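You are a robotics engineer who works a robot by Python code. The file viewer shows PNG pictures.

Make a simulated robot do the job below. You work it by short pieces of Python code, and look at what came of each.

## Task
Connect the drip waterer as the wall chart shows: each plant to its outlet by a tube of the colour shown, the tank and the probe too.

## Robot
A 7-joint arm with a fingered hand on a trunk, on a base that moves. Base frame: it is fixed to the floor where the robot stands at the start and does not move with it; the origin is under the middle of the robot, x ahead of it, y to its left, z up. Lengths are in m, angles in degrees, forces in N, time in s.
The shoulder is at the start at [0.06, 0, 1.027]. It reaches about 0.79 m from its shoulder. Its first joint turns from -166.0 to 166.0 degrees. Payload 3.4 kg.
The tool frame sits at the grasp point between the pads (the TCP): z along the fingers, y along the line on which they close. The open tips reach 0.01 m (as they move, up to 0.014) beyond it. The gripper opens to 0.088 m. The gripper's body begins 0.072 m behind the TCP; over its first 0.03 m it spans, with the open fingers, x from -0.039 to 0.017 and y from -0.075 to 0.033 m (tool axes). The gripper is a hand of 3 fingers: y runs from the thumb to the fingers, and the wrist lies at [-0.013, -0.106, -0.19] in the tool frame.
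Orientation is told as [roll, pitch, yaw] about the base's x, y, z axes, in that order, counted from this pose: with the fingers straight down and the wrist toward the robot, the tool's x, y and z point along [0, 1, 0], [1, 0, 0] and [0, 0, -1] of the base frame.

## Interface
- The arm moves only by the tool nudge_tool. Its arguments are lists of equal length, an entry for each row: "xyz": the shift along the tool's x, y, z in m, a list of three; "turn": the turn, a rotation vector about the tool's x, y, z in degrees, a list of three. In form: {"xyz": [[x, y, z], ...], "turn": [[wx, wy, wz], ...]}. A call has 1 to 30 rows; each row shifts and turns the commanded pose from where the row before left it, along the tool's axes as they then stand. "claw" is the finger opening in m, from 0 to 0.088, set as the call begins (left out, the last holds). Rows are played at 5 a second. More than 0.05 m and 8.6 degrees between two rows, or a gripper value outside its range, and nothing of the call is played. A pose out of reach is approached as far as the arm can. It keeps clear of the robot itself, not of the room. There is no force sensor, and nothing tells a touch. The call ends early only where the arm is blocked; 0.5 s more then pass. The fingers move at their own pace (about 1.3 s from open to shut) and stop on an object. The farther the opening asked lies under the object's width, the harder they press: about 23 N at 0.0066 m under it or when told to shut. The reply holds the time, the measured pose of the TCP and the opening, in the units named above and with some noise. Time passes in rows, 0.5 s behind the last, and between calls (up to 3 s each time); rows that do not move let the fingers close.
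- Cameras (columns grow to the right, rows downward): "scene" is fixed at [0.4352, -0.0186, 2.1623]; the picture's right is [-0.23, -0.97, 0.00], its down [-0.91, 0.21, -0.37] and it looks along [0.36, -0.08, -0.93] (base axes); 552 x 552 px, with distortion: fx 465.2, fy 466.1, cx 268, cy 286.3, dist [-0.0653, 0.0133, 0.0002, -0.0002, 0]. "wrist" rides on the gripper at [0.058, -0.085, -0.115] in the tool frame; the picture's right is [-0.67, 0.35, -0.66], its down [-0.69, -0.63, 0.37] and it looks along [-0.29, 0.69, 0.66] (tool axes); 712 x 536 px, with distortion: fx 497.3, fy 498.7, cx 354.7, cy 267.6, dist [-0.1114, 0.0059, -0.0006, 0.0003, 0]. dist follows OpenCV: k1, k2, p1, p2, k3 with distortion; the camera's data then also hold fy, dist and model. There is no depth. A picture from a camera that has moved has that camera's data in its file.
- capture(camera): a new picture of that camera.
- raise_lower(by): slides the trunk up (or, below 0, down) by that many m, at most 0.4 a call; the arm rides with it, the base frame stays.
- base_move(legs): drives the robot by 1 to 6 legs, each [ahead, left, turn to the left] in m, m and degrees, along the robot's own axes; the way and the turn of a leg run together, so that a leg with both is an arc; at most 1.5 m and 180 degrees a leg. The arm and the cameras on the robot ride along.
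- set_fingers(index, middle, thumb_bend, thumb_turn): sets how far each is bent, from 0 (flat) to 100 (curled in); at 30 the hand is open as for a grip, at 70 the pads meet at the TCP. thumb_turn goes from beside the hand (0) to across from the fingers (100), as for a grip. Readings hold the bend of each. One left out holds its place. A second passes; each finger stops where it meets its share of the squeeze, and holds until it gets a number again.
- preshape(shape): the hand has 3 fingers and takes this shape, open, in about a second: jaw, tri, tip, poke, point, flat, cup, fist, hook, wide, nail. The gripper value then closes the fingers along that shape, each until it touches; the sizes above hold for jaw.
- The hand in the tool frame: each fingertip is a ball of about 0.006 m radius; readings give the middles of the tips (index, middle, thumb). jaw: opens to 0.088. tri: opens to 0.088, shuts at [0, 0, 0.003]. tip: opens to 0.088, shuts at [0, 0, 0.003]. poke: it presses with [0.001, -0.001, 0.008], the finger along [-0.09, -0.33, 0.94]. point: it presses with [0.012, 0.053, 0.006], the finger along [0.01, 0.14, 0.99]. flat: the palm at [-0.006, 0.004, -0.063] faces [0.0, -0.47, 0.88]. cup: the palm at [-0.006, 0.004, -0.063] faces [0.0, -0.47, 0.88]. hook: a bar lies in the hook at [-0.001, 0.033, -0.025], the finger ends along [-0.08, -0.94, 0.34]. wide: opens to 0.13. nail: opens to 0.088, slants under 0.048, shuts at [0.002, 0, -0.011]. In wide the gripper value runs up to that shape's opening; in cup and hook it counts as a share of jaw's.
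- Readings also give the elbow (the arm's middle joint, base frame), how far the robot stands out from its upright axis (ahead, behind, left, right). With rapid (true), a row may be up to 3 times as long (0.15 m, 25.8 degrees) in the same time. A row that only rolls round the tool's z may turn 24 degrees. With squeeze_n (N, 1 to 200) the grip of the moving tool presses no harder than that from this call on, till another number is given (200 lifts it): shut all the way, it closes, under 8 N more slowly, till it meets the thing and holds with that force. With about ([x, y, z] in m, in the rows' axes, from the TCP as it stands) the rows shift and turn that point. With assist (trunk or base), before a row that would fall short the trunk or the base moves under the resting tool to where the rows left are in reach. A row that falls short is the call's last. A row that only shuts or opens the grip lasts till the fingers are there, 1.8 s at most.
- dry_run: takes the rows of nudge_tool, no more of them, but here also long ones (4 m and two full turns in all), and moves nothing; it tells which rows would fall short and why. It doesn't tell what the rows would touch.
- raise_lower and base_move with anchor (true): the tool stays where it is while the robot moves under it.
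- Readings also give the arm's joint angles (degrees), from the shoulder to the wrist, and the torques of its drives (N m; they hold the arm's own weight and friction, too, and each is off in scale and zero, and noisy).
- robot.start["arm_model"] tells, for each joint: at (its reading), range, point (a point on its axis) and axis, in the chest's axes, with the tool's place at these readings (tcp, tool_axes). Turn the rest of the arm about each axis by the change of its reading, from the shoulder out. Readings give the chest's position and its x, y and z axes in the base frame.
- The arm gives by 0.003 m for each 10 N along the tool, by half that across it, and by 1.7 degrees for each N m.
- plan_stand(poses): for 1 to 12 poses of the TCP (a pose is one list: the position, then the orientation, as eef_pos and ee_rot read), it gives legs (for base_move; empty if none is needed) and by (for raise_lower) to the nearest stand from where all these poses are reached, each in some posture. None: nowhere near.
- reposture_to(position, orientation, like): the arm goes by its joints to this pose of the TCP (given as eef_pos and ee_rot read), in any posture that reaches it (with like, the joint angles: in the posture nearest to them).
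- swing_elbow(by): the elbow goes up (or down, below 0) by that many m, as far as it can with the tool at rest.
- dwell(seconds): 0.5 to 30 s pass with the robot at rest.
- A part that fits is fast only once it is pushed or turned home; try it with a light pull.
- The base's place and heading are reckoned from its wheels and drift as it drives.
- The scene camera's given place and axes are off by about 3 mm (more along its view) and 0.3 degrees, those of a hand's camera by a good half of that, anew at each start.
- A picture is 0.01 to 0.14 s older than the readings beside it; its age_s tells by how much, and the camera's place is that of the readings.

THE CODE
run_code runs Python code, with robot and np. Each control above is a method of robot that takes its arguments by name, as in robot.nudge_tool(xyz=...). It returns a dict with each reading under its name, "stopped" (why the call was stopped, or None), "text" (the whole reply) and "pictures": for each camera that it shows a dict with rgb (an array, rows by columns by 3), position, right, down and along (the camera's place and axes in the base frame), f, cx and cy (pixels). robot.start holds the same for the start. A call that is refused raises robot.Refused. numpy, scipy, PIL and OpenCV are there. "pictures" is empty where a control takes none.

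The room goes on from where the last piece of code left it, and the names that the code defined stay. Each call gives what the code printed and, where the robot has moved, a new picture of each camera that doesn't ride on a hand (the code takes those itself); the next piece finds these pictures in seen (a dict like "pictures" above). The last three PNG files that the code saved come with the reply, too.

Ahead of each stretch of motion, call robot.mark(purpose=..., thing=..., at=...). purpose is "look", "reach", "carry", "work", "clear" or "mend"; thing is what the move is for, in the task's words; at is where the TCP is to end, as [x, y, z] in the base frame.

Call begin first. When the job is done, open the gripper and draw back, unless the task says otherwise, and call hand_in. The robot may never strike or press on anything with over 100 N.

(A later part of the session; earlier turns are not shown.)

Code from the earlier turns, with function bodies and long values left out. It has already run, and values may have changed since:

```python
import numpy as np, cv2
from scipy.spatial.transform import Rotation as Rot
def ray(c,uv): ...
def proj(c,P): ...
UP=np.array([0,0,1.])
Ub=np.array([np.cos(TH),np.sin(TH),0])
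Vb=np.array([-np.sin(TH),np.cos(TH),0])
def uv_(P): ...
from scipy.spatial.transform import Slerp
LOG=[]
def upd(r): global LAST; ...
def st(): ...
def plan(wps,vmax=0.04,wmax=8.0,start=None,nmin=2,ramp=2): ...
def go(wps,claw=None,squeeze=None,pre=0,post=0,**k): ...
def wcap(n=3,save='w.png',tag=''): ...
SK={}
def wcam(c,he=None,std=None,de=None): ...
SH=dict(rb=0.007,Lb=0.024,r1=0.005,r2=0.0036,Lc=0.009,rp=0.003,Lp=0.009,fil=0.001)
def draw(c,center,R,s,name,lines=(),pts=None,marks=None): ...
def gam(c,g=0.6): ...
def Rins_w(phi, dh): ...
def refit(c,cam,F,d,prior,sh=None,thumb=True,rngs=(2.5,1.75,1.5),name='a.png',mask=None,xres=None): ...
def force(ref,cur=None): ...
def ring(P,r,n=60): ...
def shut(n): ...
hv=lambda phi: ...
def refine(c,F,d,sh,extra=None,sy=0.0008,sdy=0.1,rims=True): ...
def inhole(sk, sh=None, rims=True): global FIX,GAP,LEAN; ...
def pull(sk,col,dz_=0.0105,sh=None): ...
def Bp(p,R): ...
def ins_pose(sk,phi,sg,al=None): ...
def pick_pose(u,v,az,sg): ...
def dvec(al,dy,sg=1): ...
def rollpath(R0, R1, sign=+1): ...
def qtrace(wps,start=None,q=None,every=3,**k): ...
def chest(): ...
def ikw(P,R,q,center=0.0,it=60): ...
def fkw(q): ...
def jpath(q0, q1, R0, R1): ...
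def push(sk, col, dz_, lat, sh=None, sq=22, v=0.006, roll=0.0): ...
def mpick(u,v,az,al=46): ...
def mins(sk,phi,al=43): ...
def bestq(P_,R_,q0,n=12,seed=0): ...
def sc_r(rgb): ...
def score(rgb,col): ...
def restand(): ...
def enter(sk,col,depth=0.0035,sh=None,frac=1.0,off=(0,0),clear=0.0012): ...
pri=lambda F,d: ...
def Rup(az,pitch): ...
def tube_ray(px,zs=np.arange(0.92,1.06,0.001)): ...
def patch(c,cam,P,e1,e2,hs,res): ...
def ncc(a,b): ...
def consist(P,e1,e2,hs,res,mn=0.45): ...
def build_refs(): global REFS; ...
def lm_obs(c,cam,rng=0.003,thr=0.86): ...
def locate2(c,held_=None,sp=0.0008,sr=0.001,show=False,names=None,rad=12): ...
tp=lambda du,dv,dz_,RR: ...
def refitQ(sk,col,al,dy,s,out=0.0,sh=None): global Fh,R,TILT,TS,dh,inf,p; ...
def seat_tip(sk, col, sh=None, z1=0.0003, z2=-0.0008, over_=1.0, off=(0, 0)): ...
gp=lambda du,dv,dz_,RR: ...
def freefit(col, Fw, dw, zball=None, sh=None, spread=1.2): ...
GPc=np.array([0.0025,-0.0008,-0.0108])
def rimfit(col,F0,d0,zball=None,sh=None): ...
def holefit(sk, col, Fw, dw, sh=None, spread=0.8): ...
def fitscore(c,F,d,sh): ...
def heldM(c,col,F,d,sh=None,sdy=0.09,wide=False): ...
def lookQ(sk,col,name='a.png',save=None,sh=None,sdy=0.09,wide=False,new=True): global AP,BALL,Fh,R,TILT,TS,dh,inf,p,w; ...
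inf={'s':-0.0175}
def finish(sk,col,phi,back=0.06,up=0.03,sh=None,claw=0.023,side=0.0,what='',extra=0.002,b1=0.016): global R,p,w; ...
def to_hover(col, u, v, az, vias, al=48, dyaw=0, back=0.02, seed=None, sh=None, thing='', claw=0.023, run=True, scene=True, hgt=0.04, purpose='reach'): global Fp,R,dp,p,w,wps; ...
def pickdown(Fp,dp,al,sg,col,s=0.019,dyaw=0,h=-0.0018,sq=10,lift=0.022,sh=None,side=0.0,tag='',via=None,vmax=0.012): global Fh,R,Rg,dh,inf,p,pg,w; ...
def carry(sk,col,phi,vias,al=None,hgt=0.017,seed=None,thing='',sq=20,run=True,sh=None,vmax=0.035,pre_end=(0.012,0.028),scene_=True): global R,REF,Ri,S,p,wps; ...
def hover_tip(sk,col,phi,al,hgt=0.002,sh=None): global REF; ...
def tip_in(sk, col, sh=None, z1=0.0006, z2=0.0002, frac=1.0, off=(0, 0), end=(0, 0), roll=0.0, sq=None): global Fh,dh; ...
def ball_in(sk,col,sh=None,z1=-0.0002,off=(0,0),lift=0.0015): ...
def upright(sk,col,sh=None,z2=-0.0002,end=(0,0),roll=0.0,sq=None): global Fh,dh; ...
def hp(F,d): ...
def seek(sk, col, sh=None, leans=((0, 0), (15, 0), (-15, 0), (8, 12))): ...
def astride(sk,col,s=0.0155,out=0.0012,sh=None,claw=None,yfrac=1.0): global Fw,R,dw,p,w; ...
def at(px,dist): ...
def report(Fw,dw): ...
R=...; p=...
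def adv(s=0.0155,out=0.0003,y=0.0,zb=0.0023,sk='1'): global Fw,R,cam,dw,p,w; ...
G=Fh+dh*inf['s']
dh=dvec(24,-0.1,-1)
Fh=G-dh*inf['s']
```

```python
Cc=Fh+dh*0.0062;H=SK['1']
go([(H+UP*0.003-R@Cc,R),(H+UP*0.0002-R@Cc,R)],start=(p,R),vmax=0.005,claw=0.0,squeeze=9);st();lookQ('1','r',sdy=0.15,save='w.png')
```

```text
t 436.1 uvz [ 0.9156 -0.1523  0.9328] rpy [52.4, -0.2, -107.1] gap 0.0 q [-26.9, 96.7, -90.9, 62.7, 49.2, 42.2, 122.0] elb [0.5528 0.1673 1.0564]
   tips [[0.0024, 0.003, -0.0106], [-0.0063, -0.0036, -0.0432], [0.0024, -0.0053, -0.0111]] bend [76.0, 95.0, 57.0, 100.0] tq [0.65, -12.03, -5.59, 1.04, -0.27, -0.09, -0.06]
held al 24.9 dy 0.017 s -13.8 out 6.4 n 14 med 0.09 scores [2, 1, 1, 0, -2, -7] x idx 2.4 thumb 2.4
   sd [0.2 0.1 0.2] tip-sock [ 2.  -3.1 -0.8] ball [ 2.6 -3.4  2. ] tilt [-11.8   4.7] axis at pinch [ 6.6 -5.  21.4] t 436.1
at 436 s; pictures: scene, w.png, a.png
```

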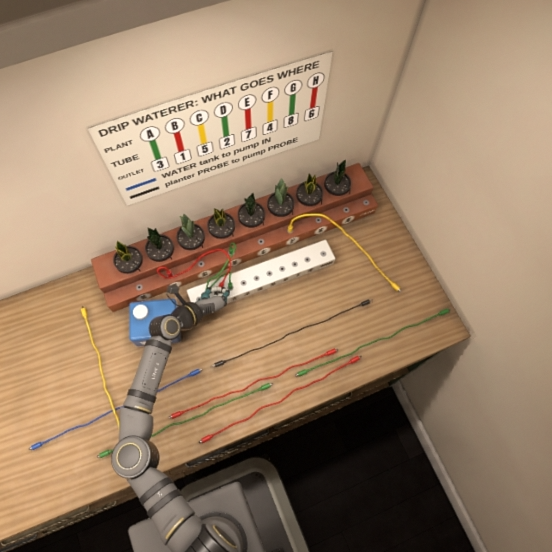

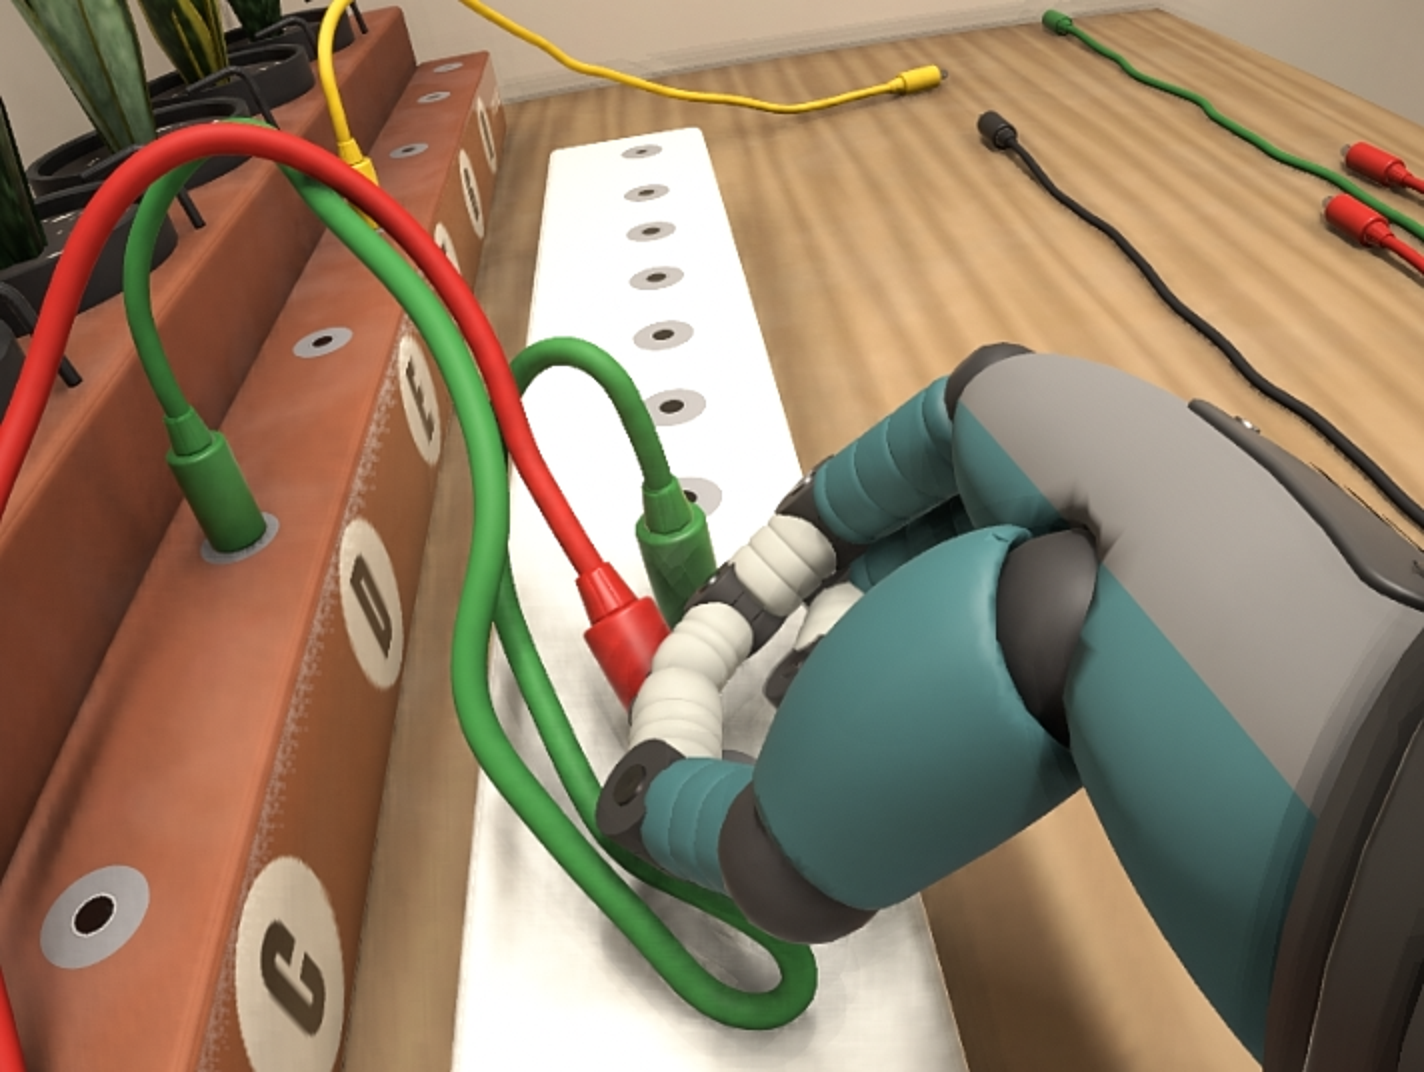

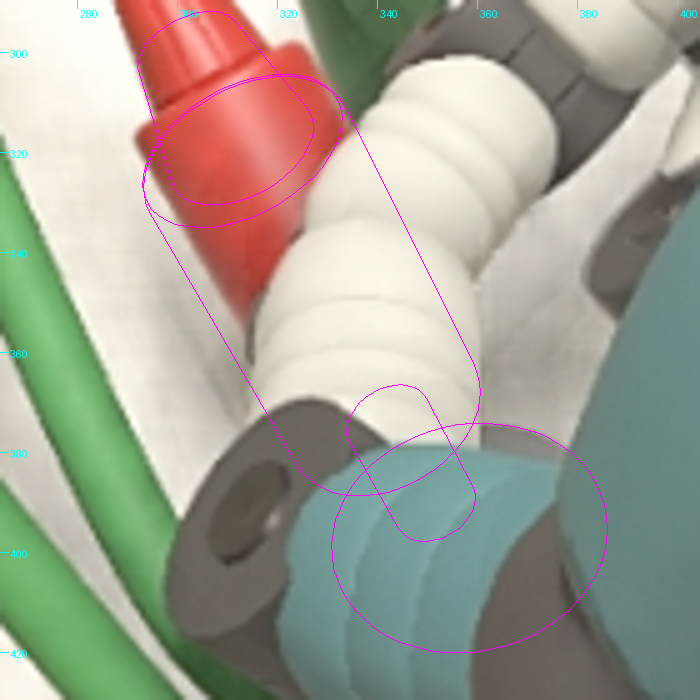

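```python
upd(robot.nudge_tool(xyz=[[0,0,0]],turn=[[0,0,0]],claw=0.019));st()
w=wcap(n=1,save=None);w=wcap(n=3,tag='1 reopen');p,R=locate2(w);cam=wcam(w,de=w['de'])
draw(gam(w,0.7),np.array([335,345]),70,7,'a.png',[proj(cam,ring(SK['1'],0.009)),proj(cam,ring(SK['1'],0.0033))])
```

```text
t 439.5 uvz [ 0.9157 -0.1524  0.9328] rpy [52.4, -0.1, -107.1] gap 0.0233 q [-26.9, 96.7, -91.0, 62.7, 49.3, 42.3, 122.0] elb [0.5528 0.1673 1.0564]
   tips [[0.0021, 0.0151, -0.0101], [-0.0069, -0.0026, -0.0404], [0.0016, -0.0186, -0.0114]] bend [71.0, 93.0, 50.0, 100.0] tq [0.71, -11.96, -5.72, 0.58, -0.26, -0.19, -0.09]
at 440 s; pictures: scene, w.png, a.png
```

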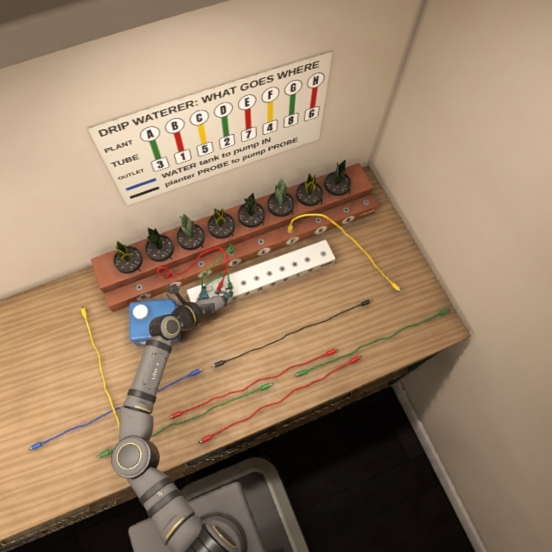

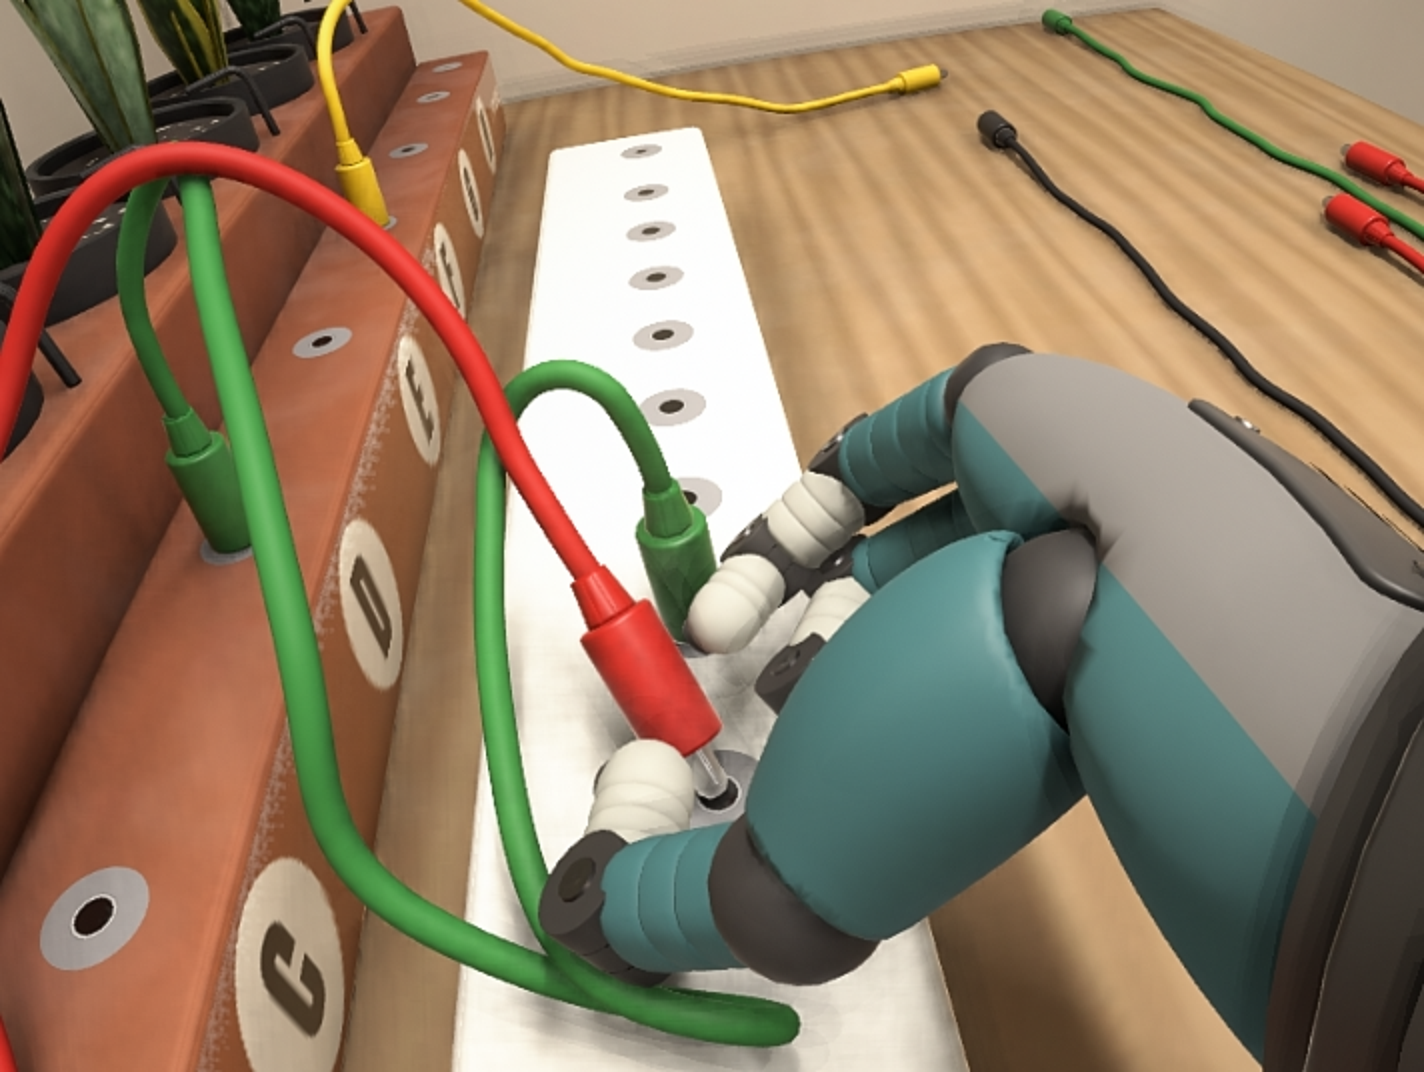

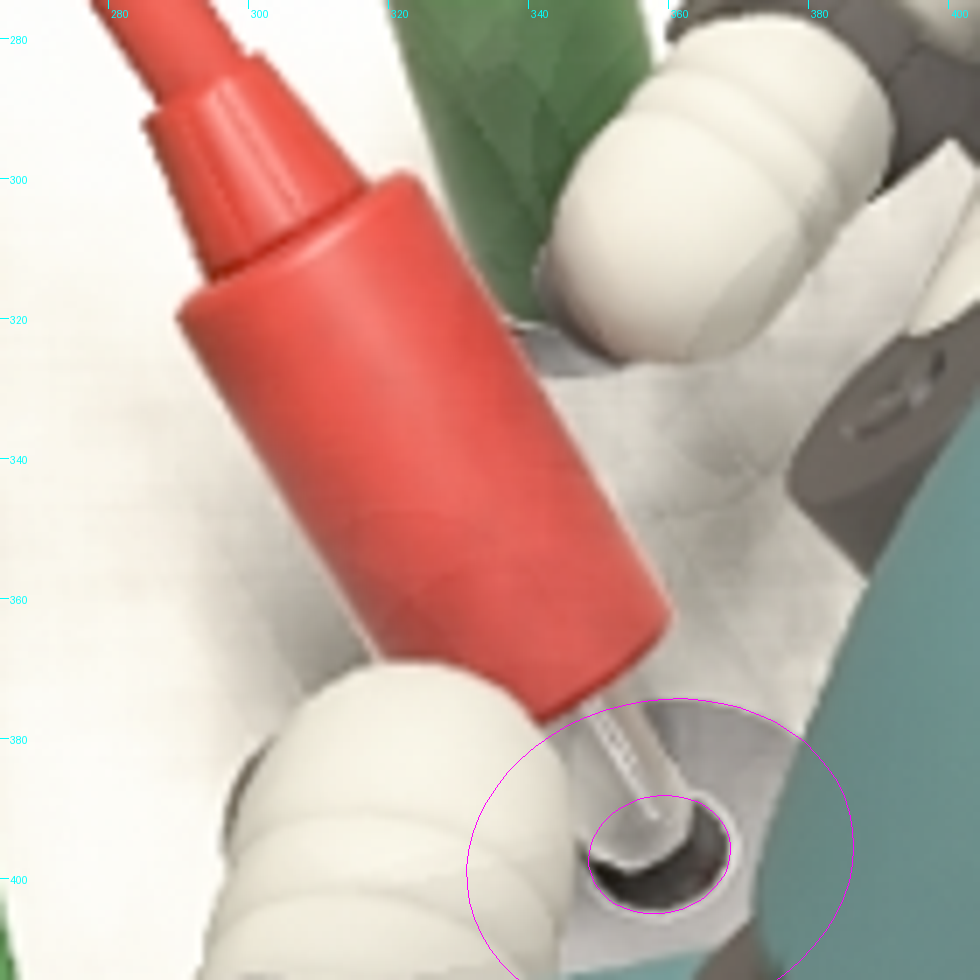

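```python
o=cam['position'];zb=0.0023
r_=ray(cam,np.array([[355.,391.]]))[0];B=o+r_*((SK['1'][2]+zb-o[2])/r_[2])
r2=ray(cam,np.array([[306.5,309.5]]))[0];r2/=np.linalg.norm(r2);Rr=o+r2*((B-o)@r2);d_=(B-Rr);d_/=np.linalg.norm(d_)
Fw,dw,i1=refit(w,cam,B-d_*0.0062,d_,lambda F,d:np.array([((F+d*0.0062)[2]-SK['1'][2]-zb)/0.0005]),rngs=(3,2,1.5));report(Fw,dw);print(i1['n'],i1['med'],i1['sd'])
print('dw',uv_(dw),'az',np.degrees(np.arctan2(-dw@Vb,-dw@Ub)),'tilt',np.degrees(np.arccos(-dw[2])))
Rn=Rins_w(-35,dvec(38,0,-1));d1=Rn.T@dw;n=np.array([d1[2],0,-d1[0]]);n/=np.linalg.norm(n)
pn=Fw-dw*0.0175-Rn@(GPc+n*(-0.0008));print('d tool',d1,'pn',uv_(pn),'now',uv_(p))
wps=[(p+(pn-p)*0.4+R[:,1]*0.002,Slerp([0,1],Rot.from_matrix([R,Rn]))(0.55).as_matrix()),(pn,Rn)]
x,t,poses=plan(wps,start=(p,R),vmax=0.005,wmax=4)
for pp,RR in poses:
    out=[]
    for tip in ([0.0021,0.0151,-0.01],[0.002,-0.0186,-0.012],[-0.007,0.006,-0.022]):
        P=pp+RR@np.array(tip);e=P-Fw;out.append(np.linalg.norm(e-dw*(e@dw))*1e3)
    P=pp+RR@np.array([0.0026,0.0155,-0.01]);print(np.round(out,1),'idx to plug 2 %.1f'%(np.linalg.norm((P-SK['2'])[:2])*1e3),'z %.1f'%((P-SK['2'])[2]*1e3))
```

```text
al -3.1 dy -0.40 s -9.2 out 12.9 y 4.9 ball [ 1.1 -1.1  2. ] lean [ 20.4 -35.6]
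76 0.15 [0.09 0.3  0.32 0.34 1.59]
dw [-0.3568  0.6218 -0.6972] az -60.15281027148635 tilt 45.800549637004515
d tool [-0.9489 -0.3047 -0.0822] pn [ 0.925  -0.1632  0.9295] now [ 0.917  -0.1487  0.9343]
[15.3 24.4 23.4] idx to plug 2 21.8 z 22.0
[15.4 21.9 21.9] idx to plug 2 19.1 z 21.3
[15.5 19.1 19.7] idx to plug 2 15.9 z 20.2
[15.4 17.2 17.1] idx to plug 2 12.8 z 19.1
[15.3 16.7 14.8] idx to plug 2 10.9 z 18.1
[15.3 16.8 13.6] idx to plug 2 10.2 z 17.6
at 440 s; pictures: a.png
```

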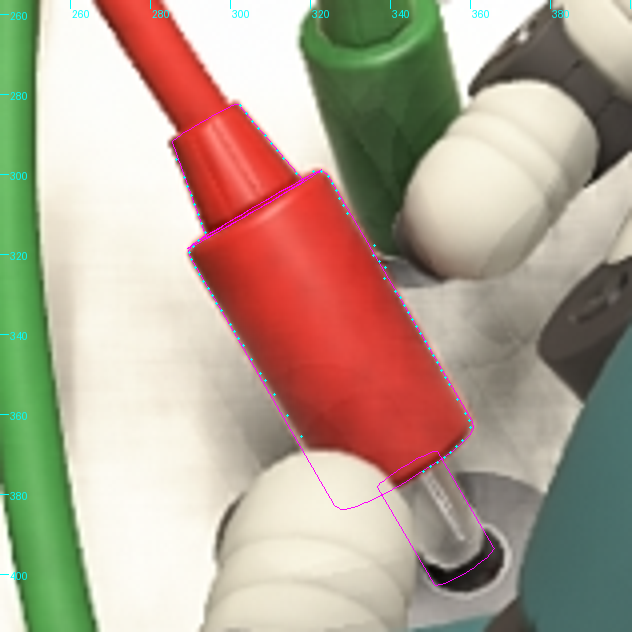

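```python
Rn=Rins_w(-37,dvec(38,0,-1));d1=Rn.T@dw;n=np.array([d1[2],0,-d1[0]]);n/=np.linalg.norm(n)
pn=Fw-dw*0.0165-Rn@(GPc+n*(-0.0012)+[0,0.0018,0])
P=pn+Rn@np.array([0.0021,0.0151,-0.01]);print('idx to plug 2 %.1f'%(np.linalg.norm((P-SK['2'])[:2])*1e3))
wps=[(p+(pn-p)*0.4+R[:,1]*0.001,Slerp([0,1],Rot.from_matrix([R,Rn]))(0.55).as_matrix()),(pn,Rn)]
robot.mark(purpose='mend',thing='red tube plug at outlet 1',at=list(map(float,pn)))
go(wps,start=(p,R),vmax=0.005,wmax=4,post=1);st()
w=wcap(n=3,tag='1 astride fw2',save=None);p,R=locate2(w);cam=wcam(w,de=w['de'])
Fw,dw,i1=refit(w,cam,Fw,dw,lambda F,d:np.array([((F+d*0.0062)[2]-SK['1'][2]-zb)/0.0007]),rngs=(4,3,2,1.5));report(Fw,dw);print(i1['n'],i1['med'])
```

```text
idx to plug 2 12.9
t 441.2 uvz [ 0.9257 -0.1637  0.9291] rpy [52.6, -0.2, -117.4] gap 0.0189 q [-13.2, 98.2, -97.4, 36.9, 43.3, 60.5, 139.6] elb [0.5635 0.1085 1.0541]
   tips [[0.0019, 0.0149, -0.0105], [-0.0069, -0.0026, -0.0404], [0.0011, -0.0169, -0.0123]] bend [72.0, 93.0, 50.0, 100.0] tq [2.41, -14.23, -4.27, 1.52, -0.46, -0.41, -0.06]
al -15.8 dy -0.33 s -16.3 out 3.1 y 3.9 ball [-0.6 -1.4  2.2] lean [ 23.3 -41.2]
55 0.15
at 441 s; pictures: scene, a.png
```

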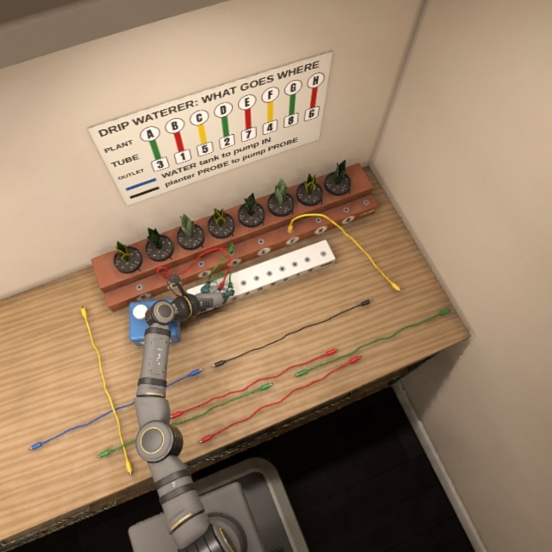

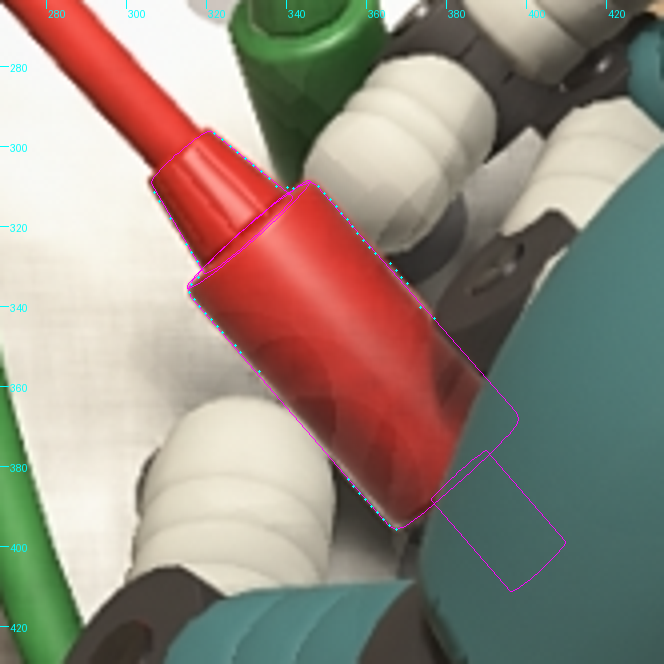

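```python
adv(s=0.0163,out=0.0008,y=0.0)
```

```text
move [-1.9153  0.      1.8491]
t 442.5 uvz [ 0.9253 -0.1638  0.9272] rpy [52.6, -0.2, -117.5] gap 0.0199 q [-12.5, 98.4, -97.5, 35.7, 43.1, 60.8, 140.4] elb [0.5643 0.1052 1.0516]
   tips [[0.0017, 0.0159, -0.0103], [-0.0069, -0.0026, -0.0404], [0.0017, -0.0163, -0.0123]] bend [71.0, 93.0, 50.0, 100.0] tq [3.03, -12.71, -3.61, 1.87, -0.34, -0.47, -0.02]
al -19.3 dy -0.40 s -15.5 out 1.6 y 3.9 ball [-0.1  0.1  2.4] lean [ 21.4 -44.6]
48 0.18
at 442 s; pictures: scene, a.png
```

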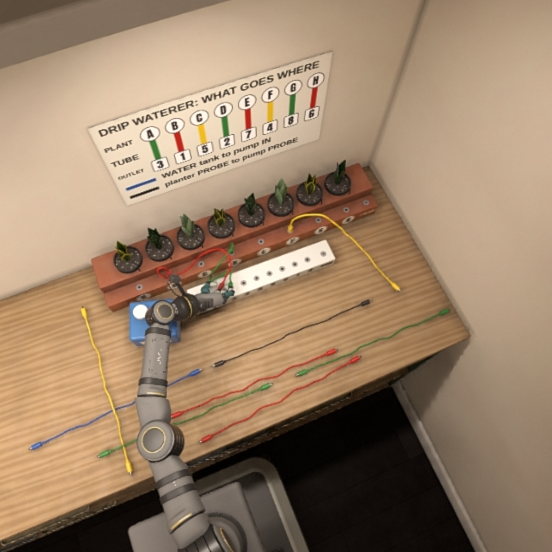

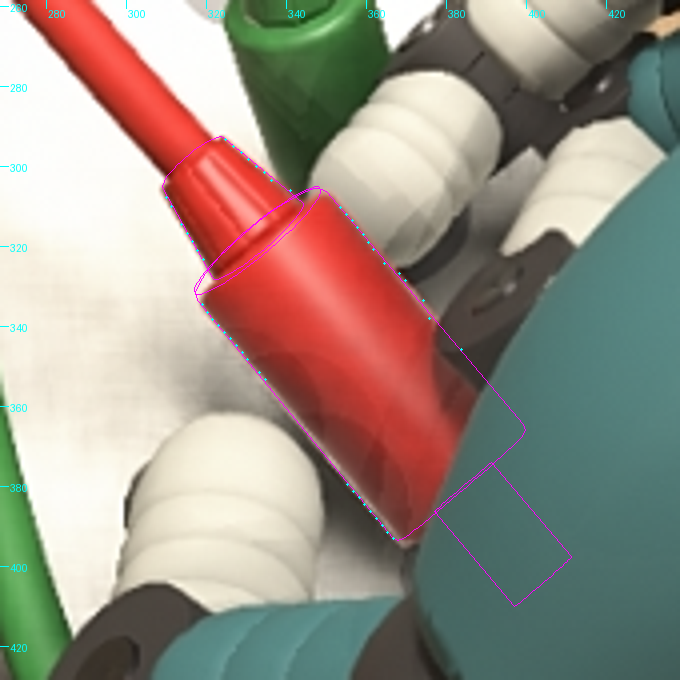

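```python
shut(7);st()
dh=dvec(-15,-0.19,-1);Fh=GPc+dh*0.0158
lookQ('1','r',sdy=0.15)
```

```text
t 444.0 uvz [ 0.9256 -0.1636  0.9283] rpy [52.6, -0.1, -117.5] gap 0.0094 q [-12.6, 98.4, -97.4, 35.8, 43.2, 60.7, 140.4] elb [0.5643 0.1052 1.0516]
   tips [[0.0035, 0.0089, -0.0107], [-0.0075, -0.0024, -0.0458], [0.0022, -0.0125, -0.0113]] bend [74.0, 98.0, 50.0, 100.0] tq [2.09, -14.14, -4.32, 1.19, -0.57, -0.49, -0.02]
held al -6.1 dy -0.145 s -17.0 out -1.2 n 54 med 0.21 scores [25, 24, 22, 20, 16, -4] x idx 3.5 thumb 2.2
   sd [0.2 0.1 0.2] tip-sock [-1.7 -0.2 -2.5] ball [-0.4 -1.7 -0.5] tilt [-27.2  31.9] axis at pinch [ 10.2 -14.   16.1] t 444.0
at 444 s; pictures: scene, a.png
```

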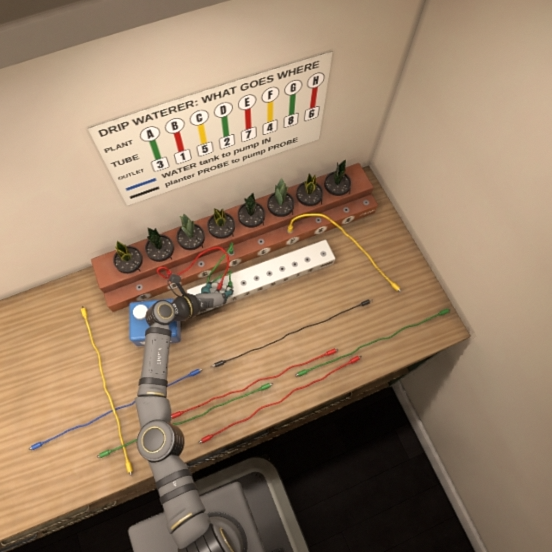

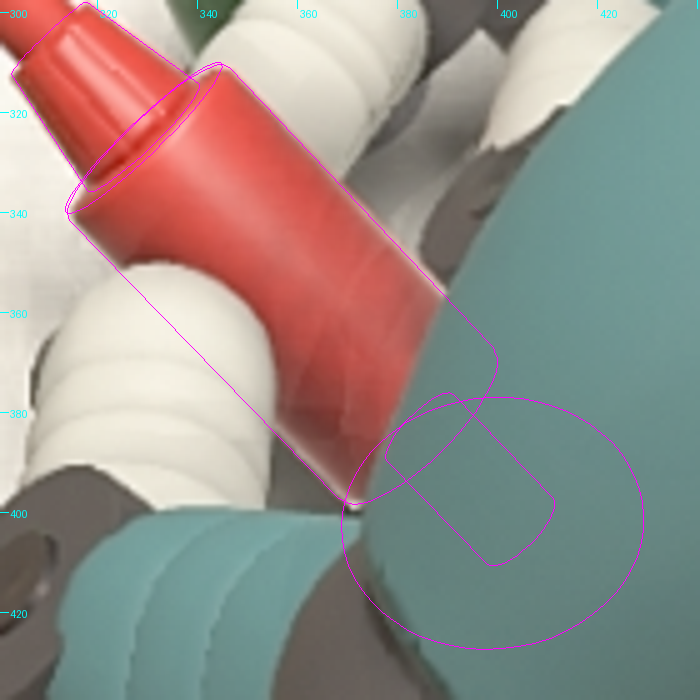

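```python
G=Fh+dh*inf['s'];Rn=Rins_w(-27,dvec(36,0,-1));pe=SK['1']+UP*0.0265+hv(-27)*0.004-Rn@G
robot.mark(purpose='mend',thing='red tube plug at outlet 1',at=list(map(float,pe)))
go([(p+(pe-p)*[.15,.15,.6],R),(pe,Rn)],start=(p,R),vmax=0.007,wmax=4,squeeze=12,claw=0.0);st();lookQ('1','r',sdy=0.15,name=None)
if abs(inf['e'])<0.003:
    r=upd(robot.set_fingers(middle=82.5));st()
    G=Fh+dh*inf['s'];dh=dvec(10,-0.1,-1);Fh=G-dh*inf['s'];lookQ('1','r',sdy=0.15,wide=True)
```

```text
t 445.7 uvz [ 0.9214 -0.1516  0.936 ] rpy [53.8, 0.2, -107.1] gap 0.0075 q [-26.1, 98.8, -93.5, 61.4, 52.3, 42.6, 122.7] elb [0.5519 0.1664 1.0532]
   tips [[0.0032, 0.008, -0.0106], [-0.0074, -0.0025, -0.0491], [0.0022, -0.0125, -0.0113]] bend [74.0, 100.0, 50.0, 100.0] tq [0.51, -13.03, -5.49, 1.25, -0.23, -0.41, -0.09]
held al -8.6 dy -0.112 s -17.1 out -1.0 n 58 med 0.13 scores [34, 33, 33, 33, 32, 32] x idx 3.2 thumb 2.2
   sd [0.2 0.1 0.2] tip-sock [-9.9  8.2  6.9] ball [-8.3  7.1  8.8] tilt [-35.2  24.7] axis at pinch [ 5.1 -2.7 25.2] t 445.7
t 446.7 uvz [ 0.9213 -0.1516  0.936 ] rpy [53.6, 0.2, -107.1] gap 0.0058 q [-26.1, 98.8, -93.5, 61.4, 52.2, 42.7, 122.8] elb [0.5519 0.1664 1.0532]
   tips [[0.0034, 0.0089, -0.0105], [-0.007, -0.003, -0.0416], [0.0022, -0.0125, -0.0113]] bend [74.0, 94.0, 50.0, 100.0] tq [1.17, -12.45, -5.9, 1.09, -0.33, -0.31, -0.02]
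held al -9.1 dy -0.106 s -17.3 out -0.3 n 56 med 0.12 scores [35, 35, 34, 32, 31, 31, 28, 28, -7] x idx 3.4 thumb 2.2
   sd [0.2 0.1 0.2] tip-sock [-10.1   7.5   6.5] ball [-8.5  6.4  8.4] tilt [-35.7  24.7] axis at pinch [ 5.2 -3.4 24.8] t 446.7
at 447 s; pictures: scene, a.png
```

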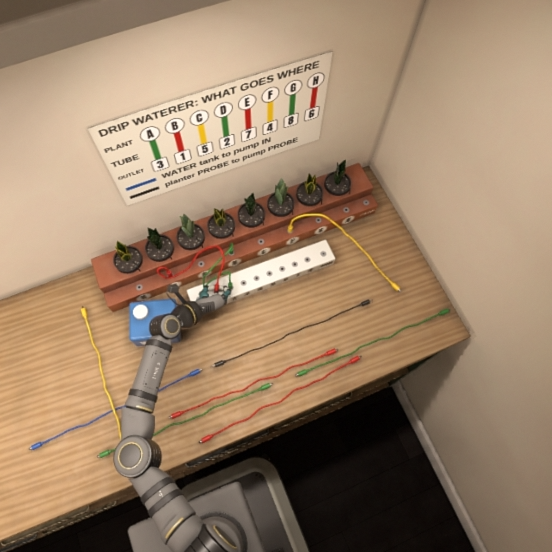

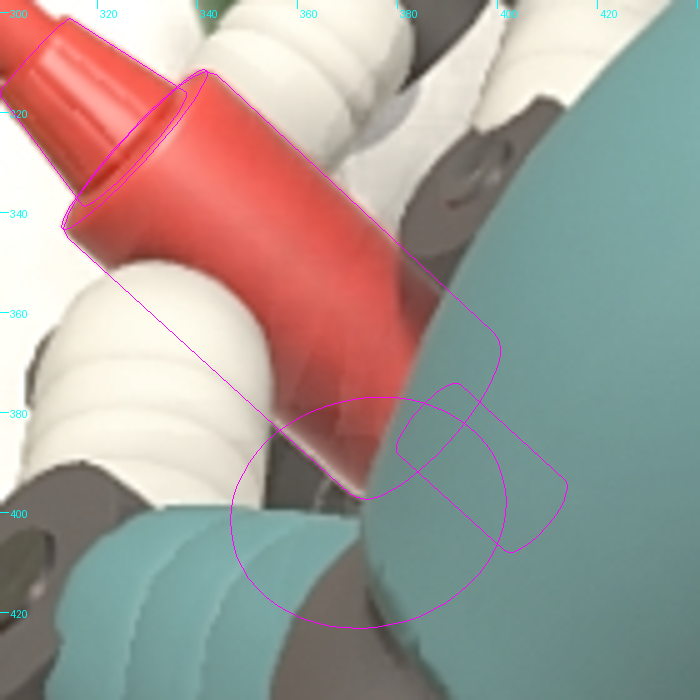

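```python
r=upd(robot.capture(camera='wrist'));st();lookQ('1','r',sdy=0.15,wide=True)
```

```text
Traceback (most recent call last):
  File "code260", line 1, in <module>
    r=upd(robot.capture(camera='wrist'));st();lookQ('1','r',sdy=0.15,wide=True)
                                         ~~^^
  File "code9", line 12, in st
    print('t',LAST['clock'],'uvz',uv_(LAST['eef_pos']),'rpy',LAST['ee_rot'],'gap',LAST['finger_gap'],'q',LAST['joint angles'],'elb',uv_(LAST['elbow']))
              ~~~~^^^^^^^^^
KeyError: 'clock'
at 447 s; pictures: none, as the robot has not moved
```

```python
LOG.pop();LAST=dict(LOG[-1]);st();lookQ('1','r',sdy=0.15,wide=True)
```

```text
t 446.7 uvz [ 0.9213 -0.1516  0.936 ] rpy [53.6, 0.2, -107.1] gap 0.0058 q [-26.1, 98.8, -93.5, 61.4, 52.2, 42.7, 122.8] elb [0.5519 0.1664 1.0532]
   tips [[0.0034, 0.0089, -0.0105], [-0.007, -0.003, -0.0416], [0.0022, -0.0125, -0.0113]] bend [74.0, 94.0, 50.0, 100.0] tq [1.17, -12.45, -5.9, 1.09, -0.33, -0.31, -0.02]
held al -9.0 dy -0.105 s -17.2 out -0.4 n 55 med 0.13 scores [36, 34, 34, 34, 33, 32, 31, 31, 27] x idx 3.4 thumb 2.2
   sd [0.2 0.1 0.2] tip-sock [-10.    7.5   6.5] ball [-8.4  6.4  8.5] tilt [-35.7  24.6] axis at pinch [ 5.3 -3.4 24.8] t 446.7
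at 447 s; pictures: a.png
```

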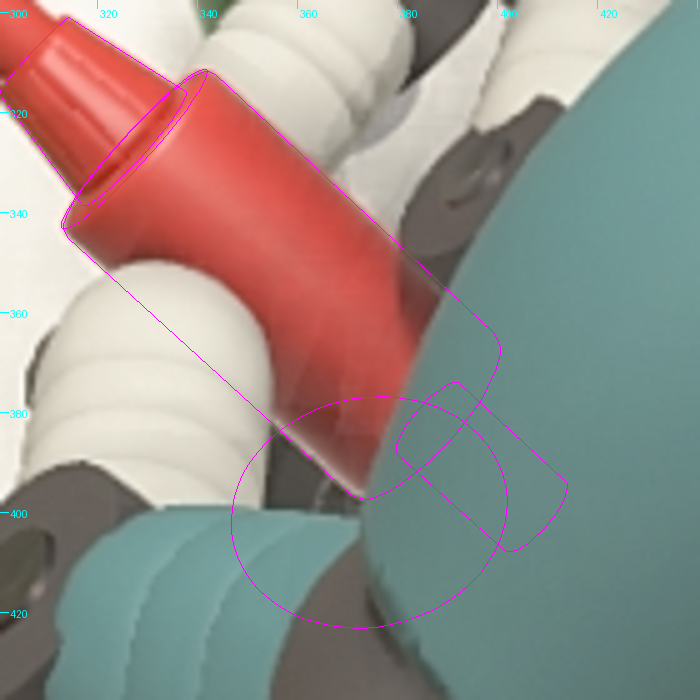

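```python
for k in range(3):
    r=upd(robot.set_fingers(middle=84.5));st()
    if LAST['bend'][1]<=87: break
G=Fh+dh*inf['s'];dh=dvec(8,-0.1,-1);Fh=G-dh*inf['s'];lookQ('1','r',sdy=0.15,wide=True)
```

```text
t 447.6 uvz [ 0.9213 -0.1516  0.9359] rpy [53.6, 0.2, -107.1] gap 0.0059 q [-26.1, 98.8, -93.4, 61.4, 52.2, 42.7, 122.7] elb [0.5519 0.1664 1.0532]
   tips [[0.0034, 0.0089, -0.0105], [-0.0076, -0.007, -0.0383], [0.0022, -0.0125, -0.0113]] bend [74.0, 92.0, 50.0, 100.0] tq [0.94, -12.7, -5.95, 0.99, -0.32, -0.34, -0.06]
t 448.5 uvz [ 0.9213 -0.1516  0.9359] rpy [53.6, 0.2, -107.1] gap 0.0058 q [-26.1, 98.8, -93.4, 61.4, 52.2, 42.7, 122.7] elb [0.5519 0.1664 1.0532]
   tips [[0.0034, 0.0089, -0.0105], [-0.0087, -0.003, -0.0291], [0.0022, -0.0125, -0.0113]] bend [74.0, 87.0, 50.0, 100.0] tq [0.75, -12.42, -5.81, 1.46, -0.32, -0.36, -0.04]
held al 5.2 dy -0.123 s -16.9 out -0.5 n 54 med 0.15 scores [43, 42, 40, 39, 38, 38, 37, 36, 35] x idx 3.4 thumb 2.2
   sd [0.2 0.1 0.2] tip-sock [-5.1  6.   2.8] ball [-4.   5.   5.2] tilt [-23.7  20.2] axis at pinch [ 5.3 -2.9 24.8] t 448.5
at 449 s; pictures: scene, a.png
```

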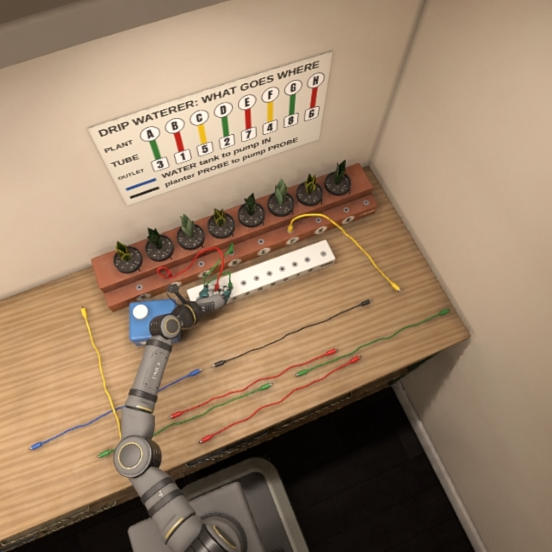

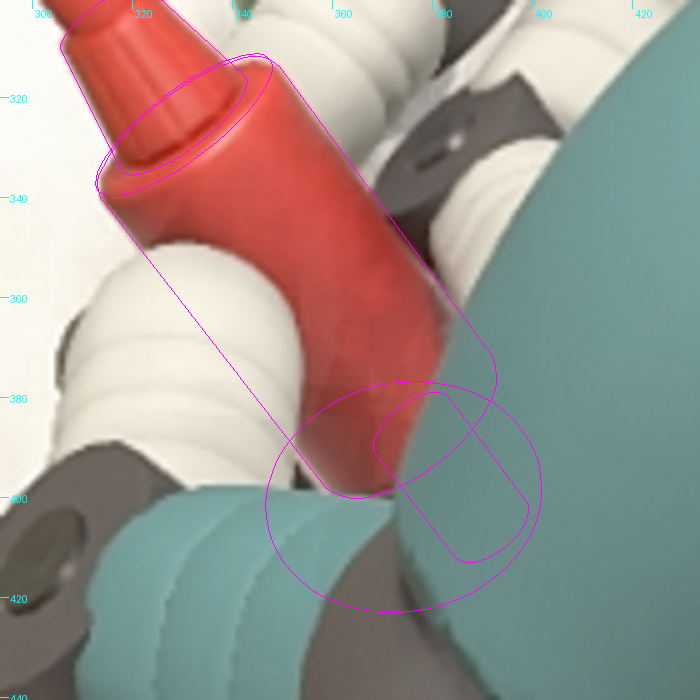

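```python
REF=dict(LAST);ball_in('1','r',z1=0.0002);st()
```

```text
force [ 0.7  0.3 -3.6]
held al 11.7 dy -0.275 s -15.8 out 0.1 n 45 med 0.15 scores [31, 29, 29, 29, 24, 23] x idx 2.3 thumb 3.7
   sd [0.2 0.1 0.2] tip-sock [ 4.5  4.5 -0.2] ball [5.2 3.3 2.2] tilt [-13.5  25.5] axis at pinch [10.3 -6.2 21.4] t 450.1
t 450.1 uvz [ 0.9237 -0.1566  0.9333] rpy [53.7, 0.2, -106.9] gap 0.0065 q [-24.4, 99.1, -93.7, 59.1, 51.8, 42.9, 123.8] elb [0.5557 0.1578 1.0497]
   tips [[0.0023, 0.0071, -0.0102], [-0.0092, -0.0099, -0.0278], [0.0037, -0.0137, -0.0112]] bend [74.0, 87.0, 50.0, 100.0] tq [0.71, -11.19, -3.92, 0.43, 0.01, -0.05, -0.12]
at 450 s; pictures: scene, a.png
```

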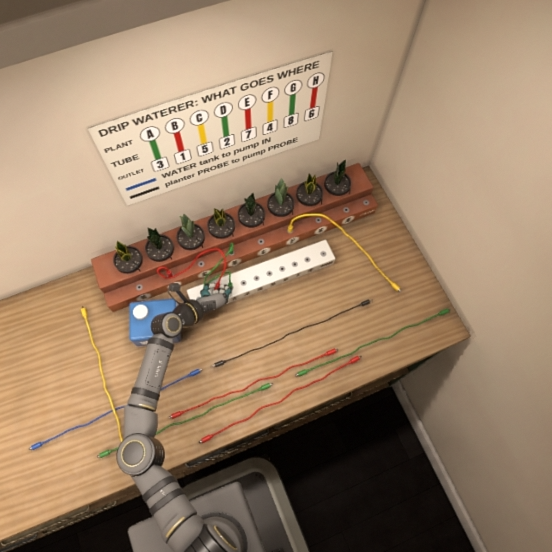

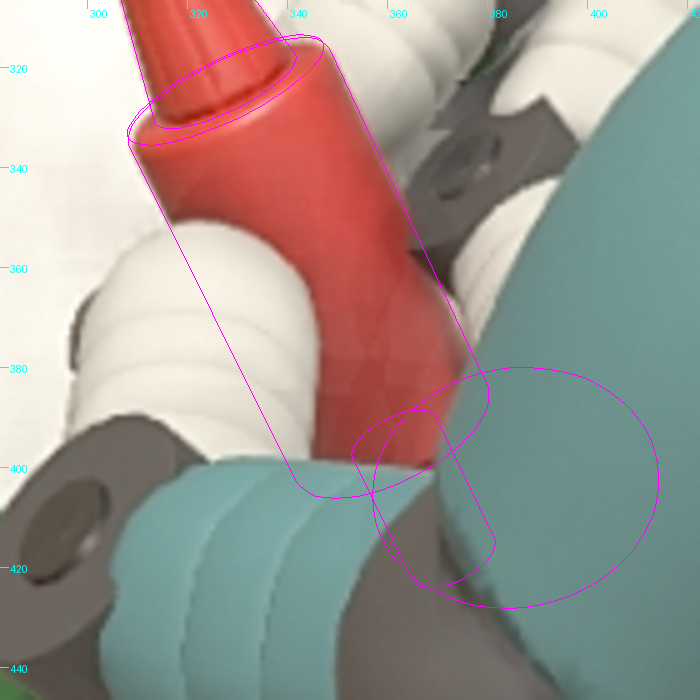

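```python
G=Fh+dh*inf['s'];d2=dvec(11,-0.15,-1);Cc=G+d2*(0.0062-inf['s']);H=SK['1']
pe=H+UP*0.0052-R@Cc
go([(p+(pe-p)*[.2,.2,.9],R),(pe,R)],start=(p,R),vmax=0.005,claw=0.0,squeeze=14);st();dh=d2;Fh=G-dh*inf['s'];lookQ('1','r',sdy=0.15,wide=True);REF=dict(LAST)
```

```text
t 451.1 uvz [ 0.9208 -0.1572  0.9362] rpy [53.7, 0.2, -107.0] gap 0.006 q [-25.4, 98.7, -93.1, 61.1, 52.1, 42.1, 122.6] elb [0.5541 0.1604 1.0511]
   tips [[0.0026, 0.0081, -0.0103], [-0.0066, -0.0037, -0.0456], [0.0028, -0.0119, -0.012]] bend [74.0, 97.0, 50.0, 100.0] tq [0.84, -13.16, -5.78, 1.49, -0.33, -0.47, -0.05]
held al 0.6 dy -0.085 s -17.3 out -0.1 n 46 med 0.18 scores [42, 42, 41, 40, 40, 40, 40, 39, 38] x idx 2.6 thumb 2.8
   sd [0.2 0.1 0.2] tip-sock [-7.3  1.1  2.4] ball [-5.9  0.2  4.7] tilt [-28.7  20. ] axis at pinch [ 5.3 -7.8 23.7] t 451.1
at 451 s; pictures: scene, a.png
```

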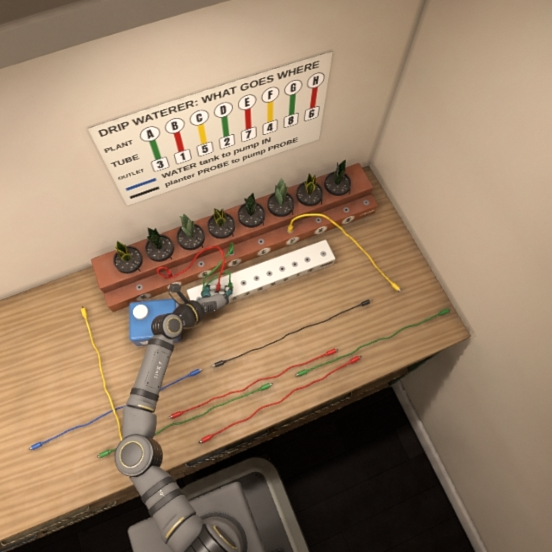

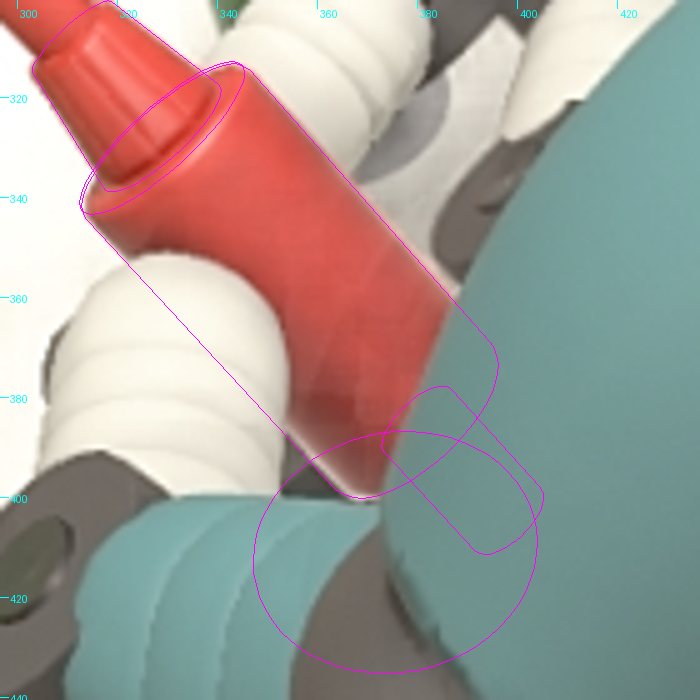

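```python
ball_in('1','r',z1=0.0004,off=(0.0004,0));st()
```

```text
force [ 0.1 -0.6 -0.7]
held al 0.3 dy -0.078 s -17.2 out -0.4 n 52 med 0.23 scores [44, 42, 41, 38, 37, 33] x idx 2.6 thumb 2.8
   sd [0.2 0.1 0.2] tip-sock [-1.7  1.1 -1.4] ball [-0.3  0.1  0.8] tilt [-29.2  19.7] axis at pinch [11.1 -7.8 19.7] t 452.7
t 452.7 uvz [ 0.927  -0.1574  0.9322] rpy [53.7, 0.2, -107.1] gap 0.0062 q [-23.8, 99.2, -93.7, 57.9, 51.4, 43.1, 124.5] elb [0.5547 0.1533 1.048 ]
   tips [[0.0026, 0.0081, -0.0103], [-0.0075, -0.0035, -0.0488], [0.0028, -0.0119, -0.012]] bend [74.0, 100.0, 50.0, 100.0] tq [1.46, -12.31, -5.94, 0.92, -0.35, -0.34, 0.02]
at 453 s; pictures: scene, a.png
```

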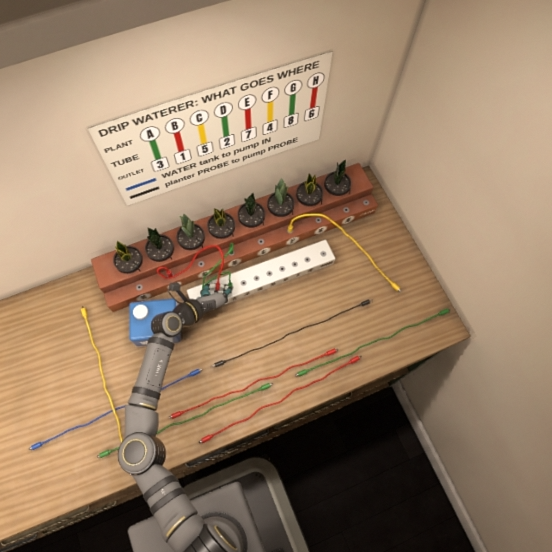

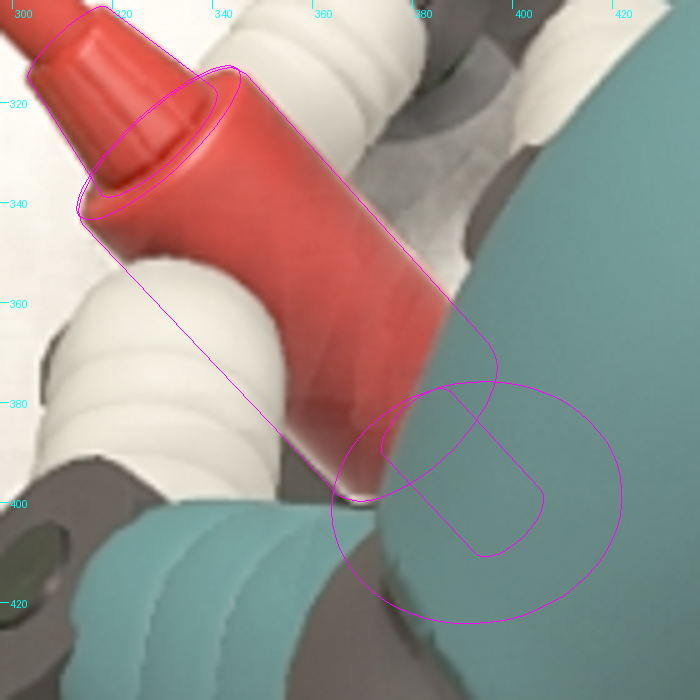

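```python
def arcup(sk,col,sh=None,z=(0.0003,0.0002),end=(0,0),sq=None,vmax=0.004,Rn=None):
    global dh,Fh
    sh=sh or SH;G=Fh+dh*inf['s'];lev=sh['Lp']-sh['rp']-inf['s'];a=-(R@dh);wps=[];Rn=R if Rn is None else Rn;sl=Slerp([0,1],Rot.from_matrix([R,Rn]))
    for t,zz in ((0.33,z[0]),(0.66,(z[0]+z[1])/2),(1.0,z[1])):
        b=a*(1-t)+UP*t;b/=np.linalg.norm(b);Rt=sl(t).as_matrix();wps.append((SK[sk]+UP*zz+b*lev+(Ub*end[0]+Vb*end[1])*t-Rt@G,Rt))
    go(wps,start=(p,R),vmax=vmax,squeeze=sq);print('force',force(REF))
    dh=Rn.T@-UP;Fh=G-dh*inf['s'];lookQ(sk,col,sh=sh,wide=True);inhole(sk,sh)
arcup('1','r',end=(0,0.0005));st()
```

```text
force [ 0.2 -0.  -0.1]
held al 5.6 dy -0.015 s -15.8 out -1.3 n 45 med 0.22 scores [52, 51, 49, 48, 48, 47, 31, 28, -8] x idx 2.6 thumb 0.8
   sd [0.2 0.1 0.2] tip-sock [-12.1   7.1   1.5] ball [-10.9   6.4   3.9] tilt [-26.6  14.3] axis at pinch [-1.   1.  22.8] t 454.5
   in hole: gap 5.9 lean [ 8. -4.] fix [-3.5  1.7] {'n': 21, 'med': 0.47, 'dl': np.float64(0.09)}
t 454.5 uvz [ 0.9157 -0.1492  0.935 ] rpy [53.7, 0.2, -107.0] gap 0.0058 q [-27.9, 98.6, -92.4, 64.0, 52.0, 41.6, 122.2] elb [0.5512 0.1739 1.0521]
   tips [[0.0026, 0.0081, -0.0103], [-0.0068, -0.002, -0.0484], [0.0008, -0.0123, -0.012]] bend [74.0, 100.0, 50.0, 100.0] tq [0.73, -12.81, -6.01, 1.45, -0.3, -0.48, -0.03]
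at 455 s; pictures: scene, a.png
```

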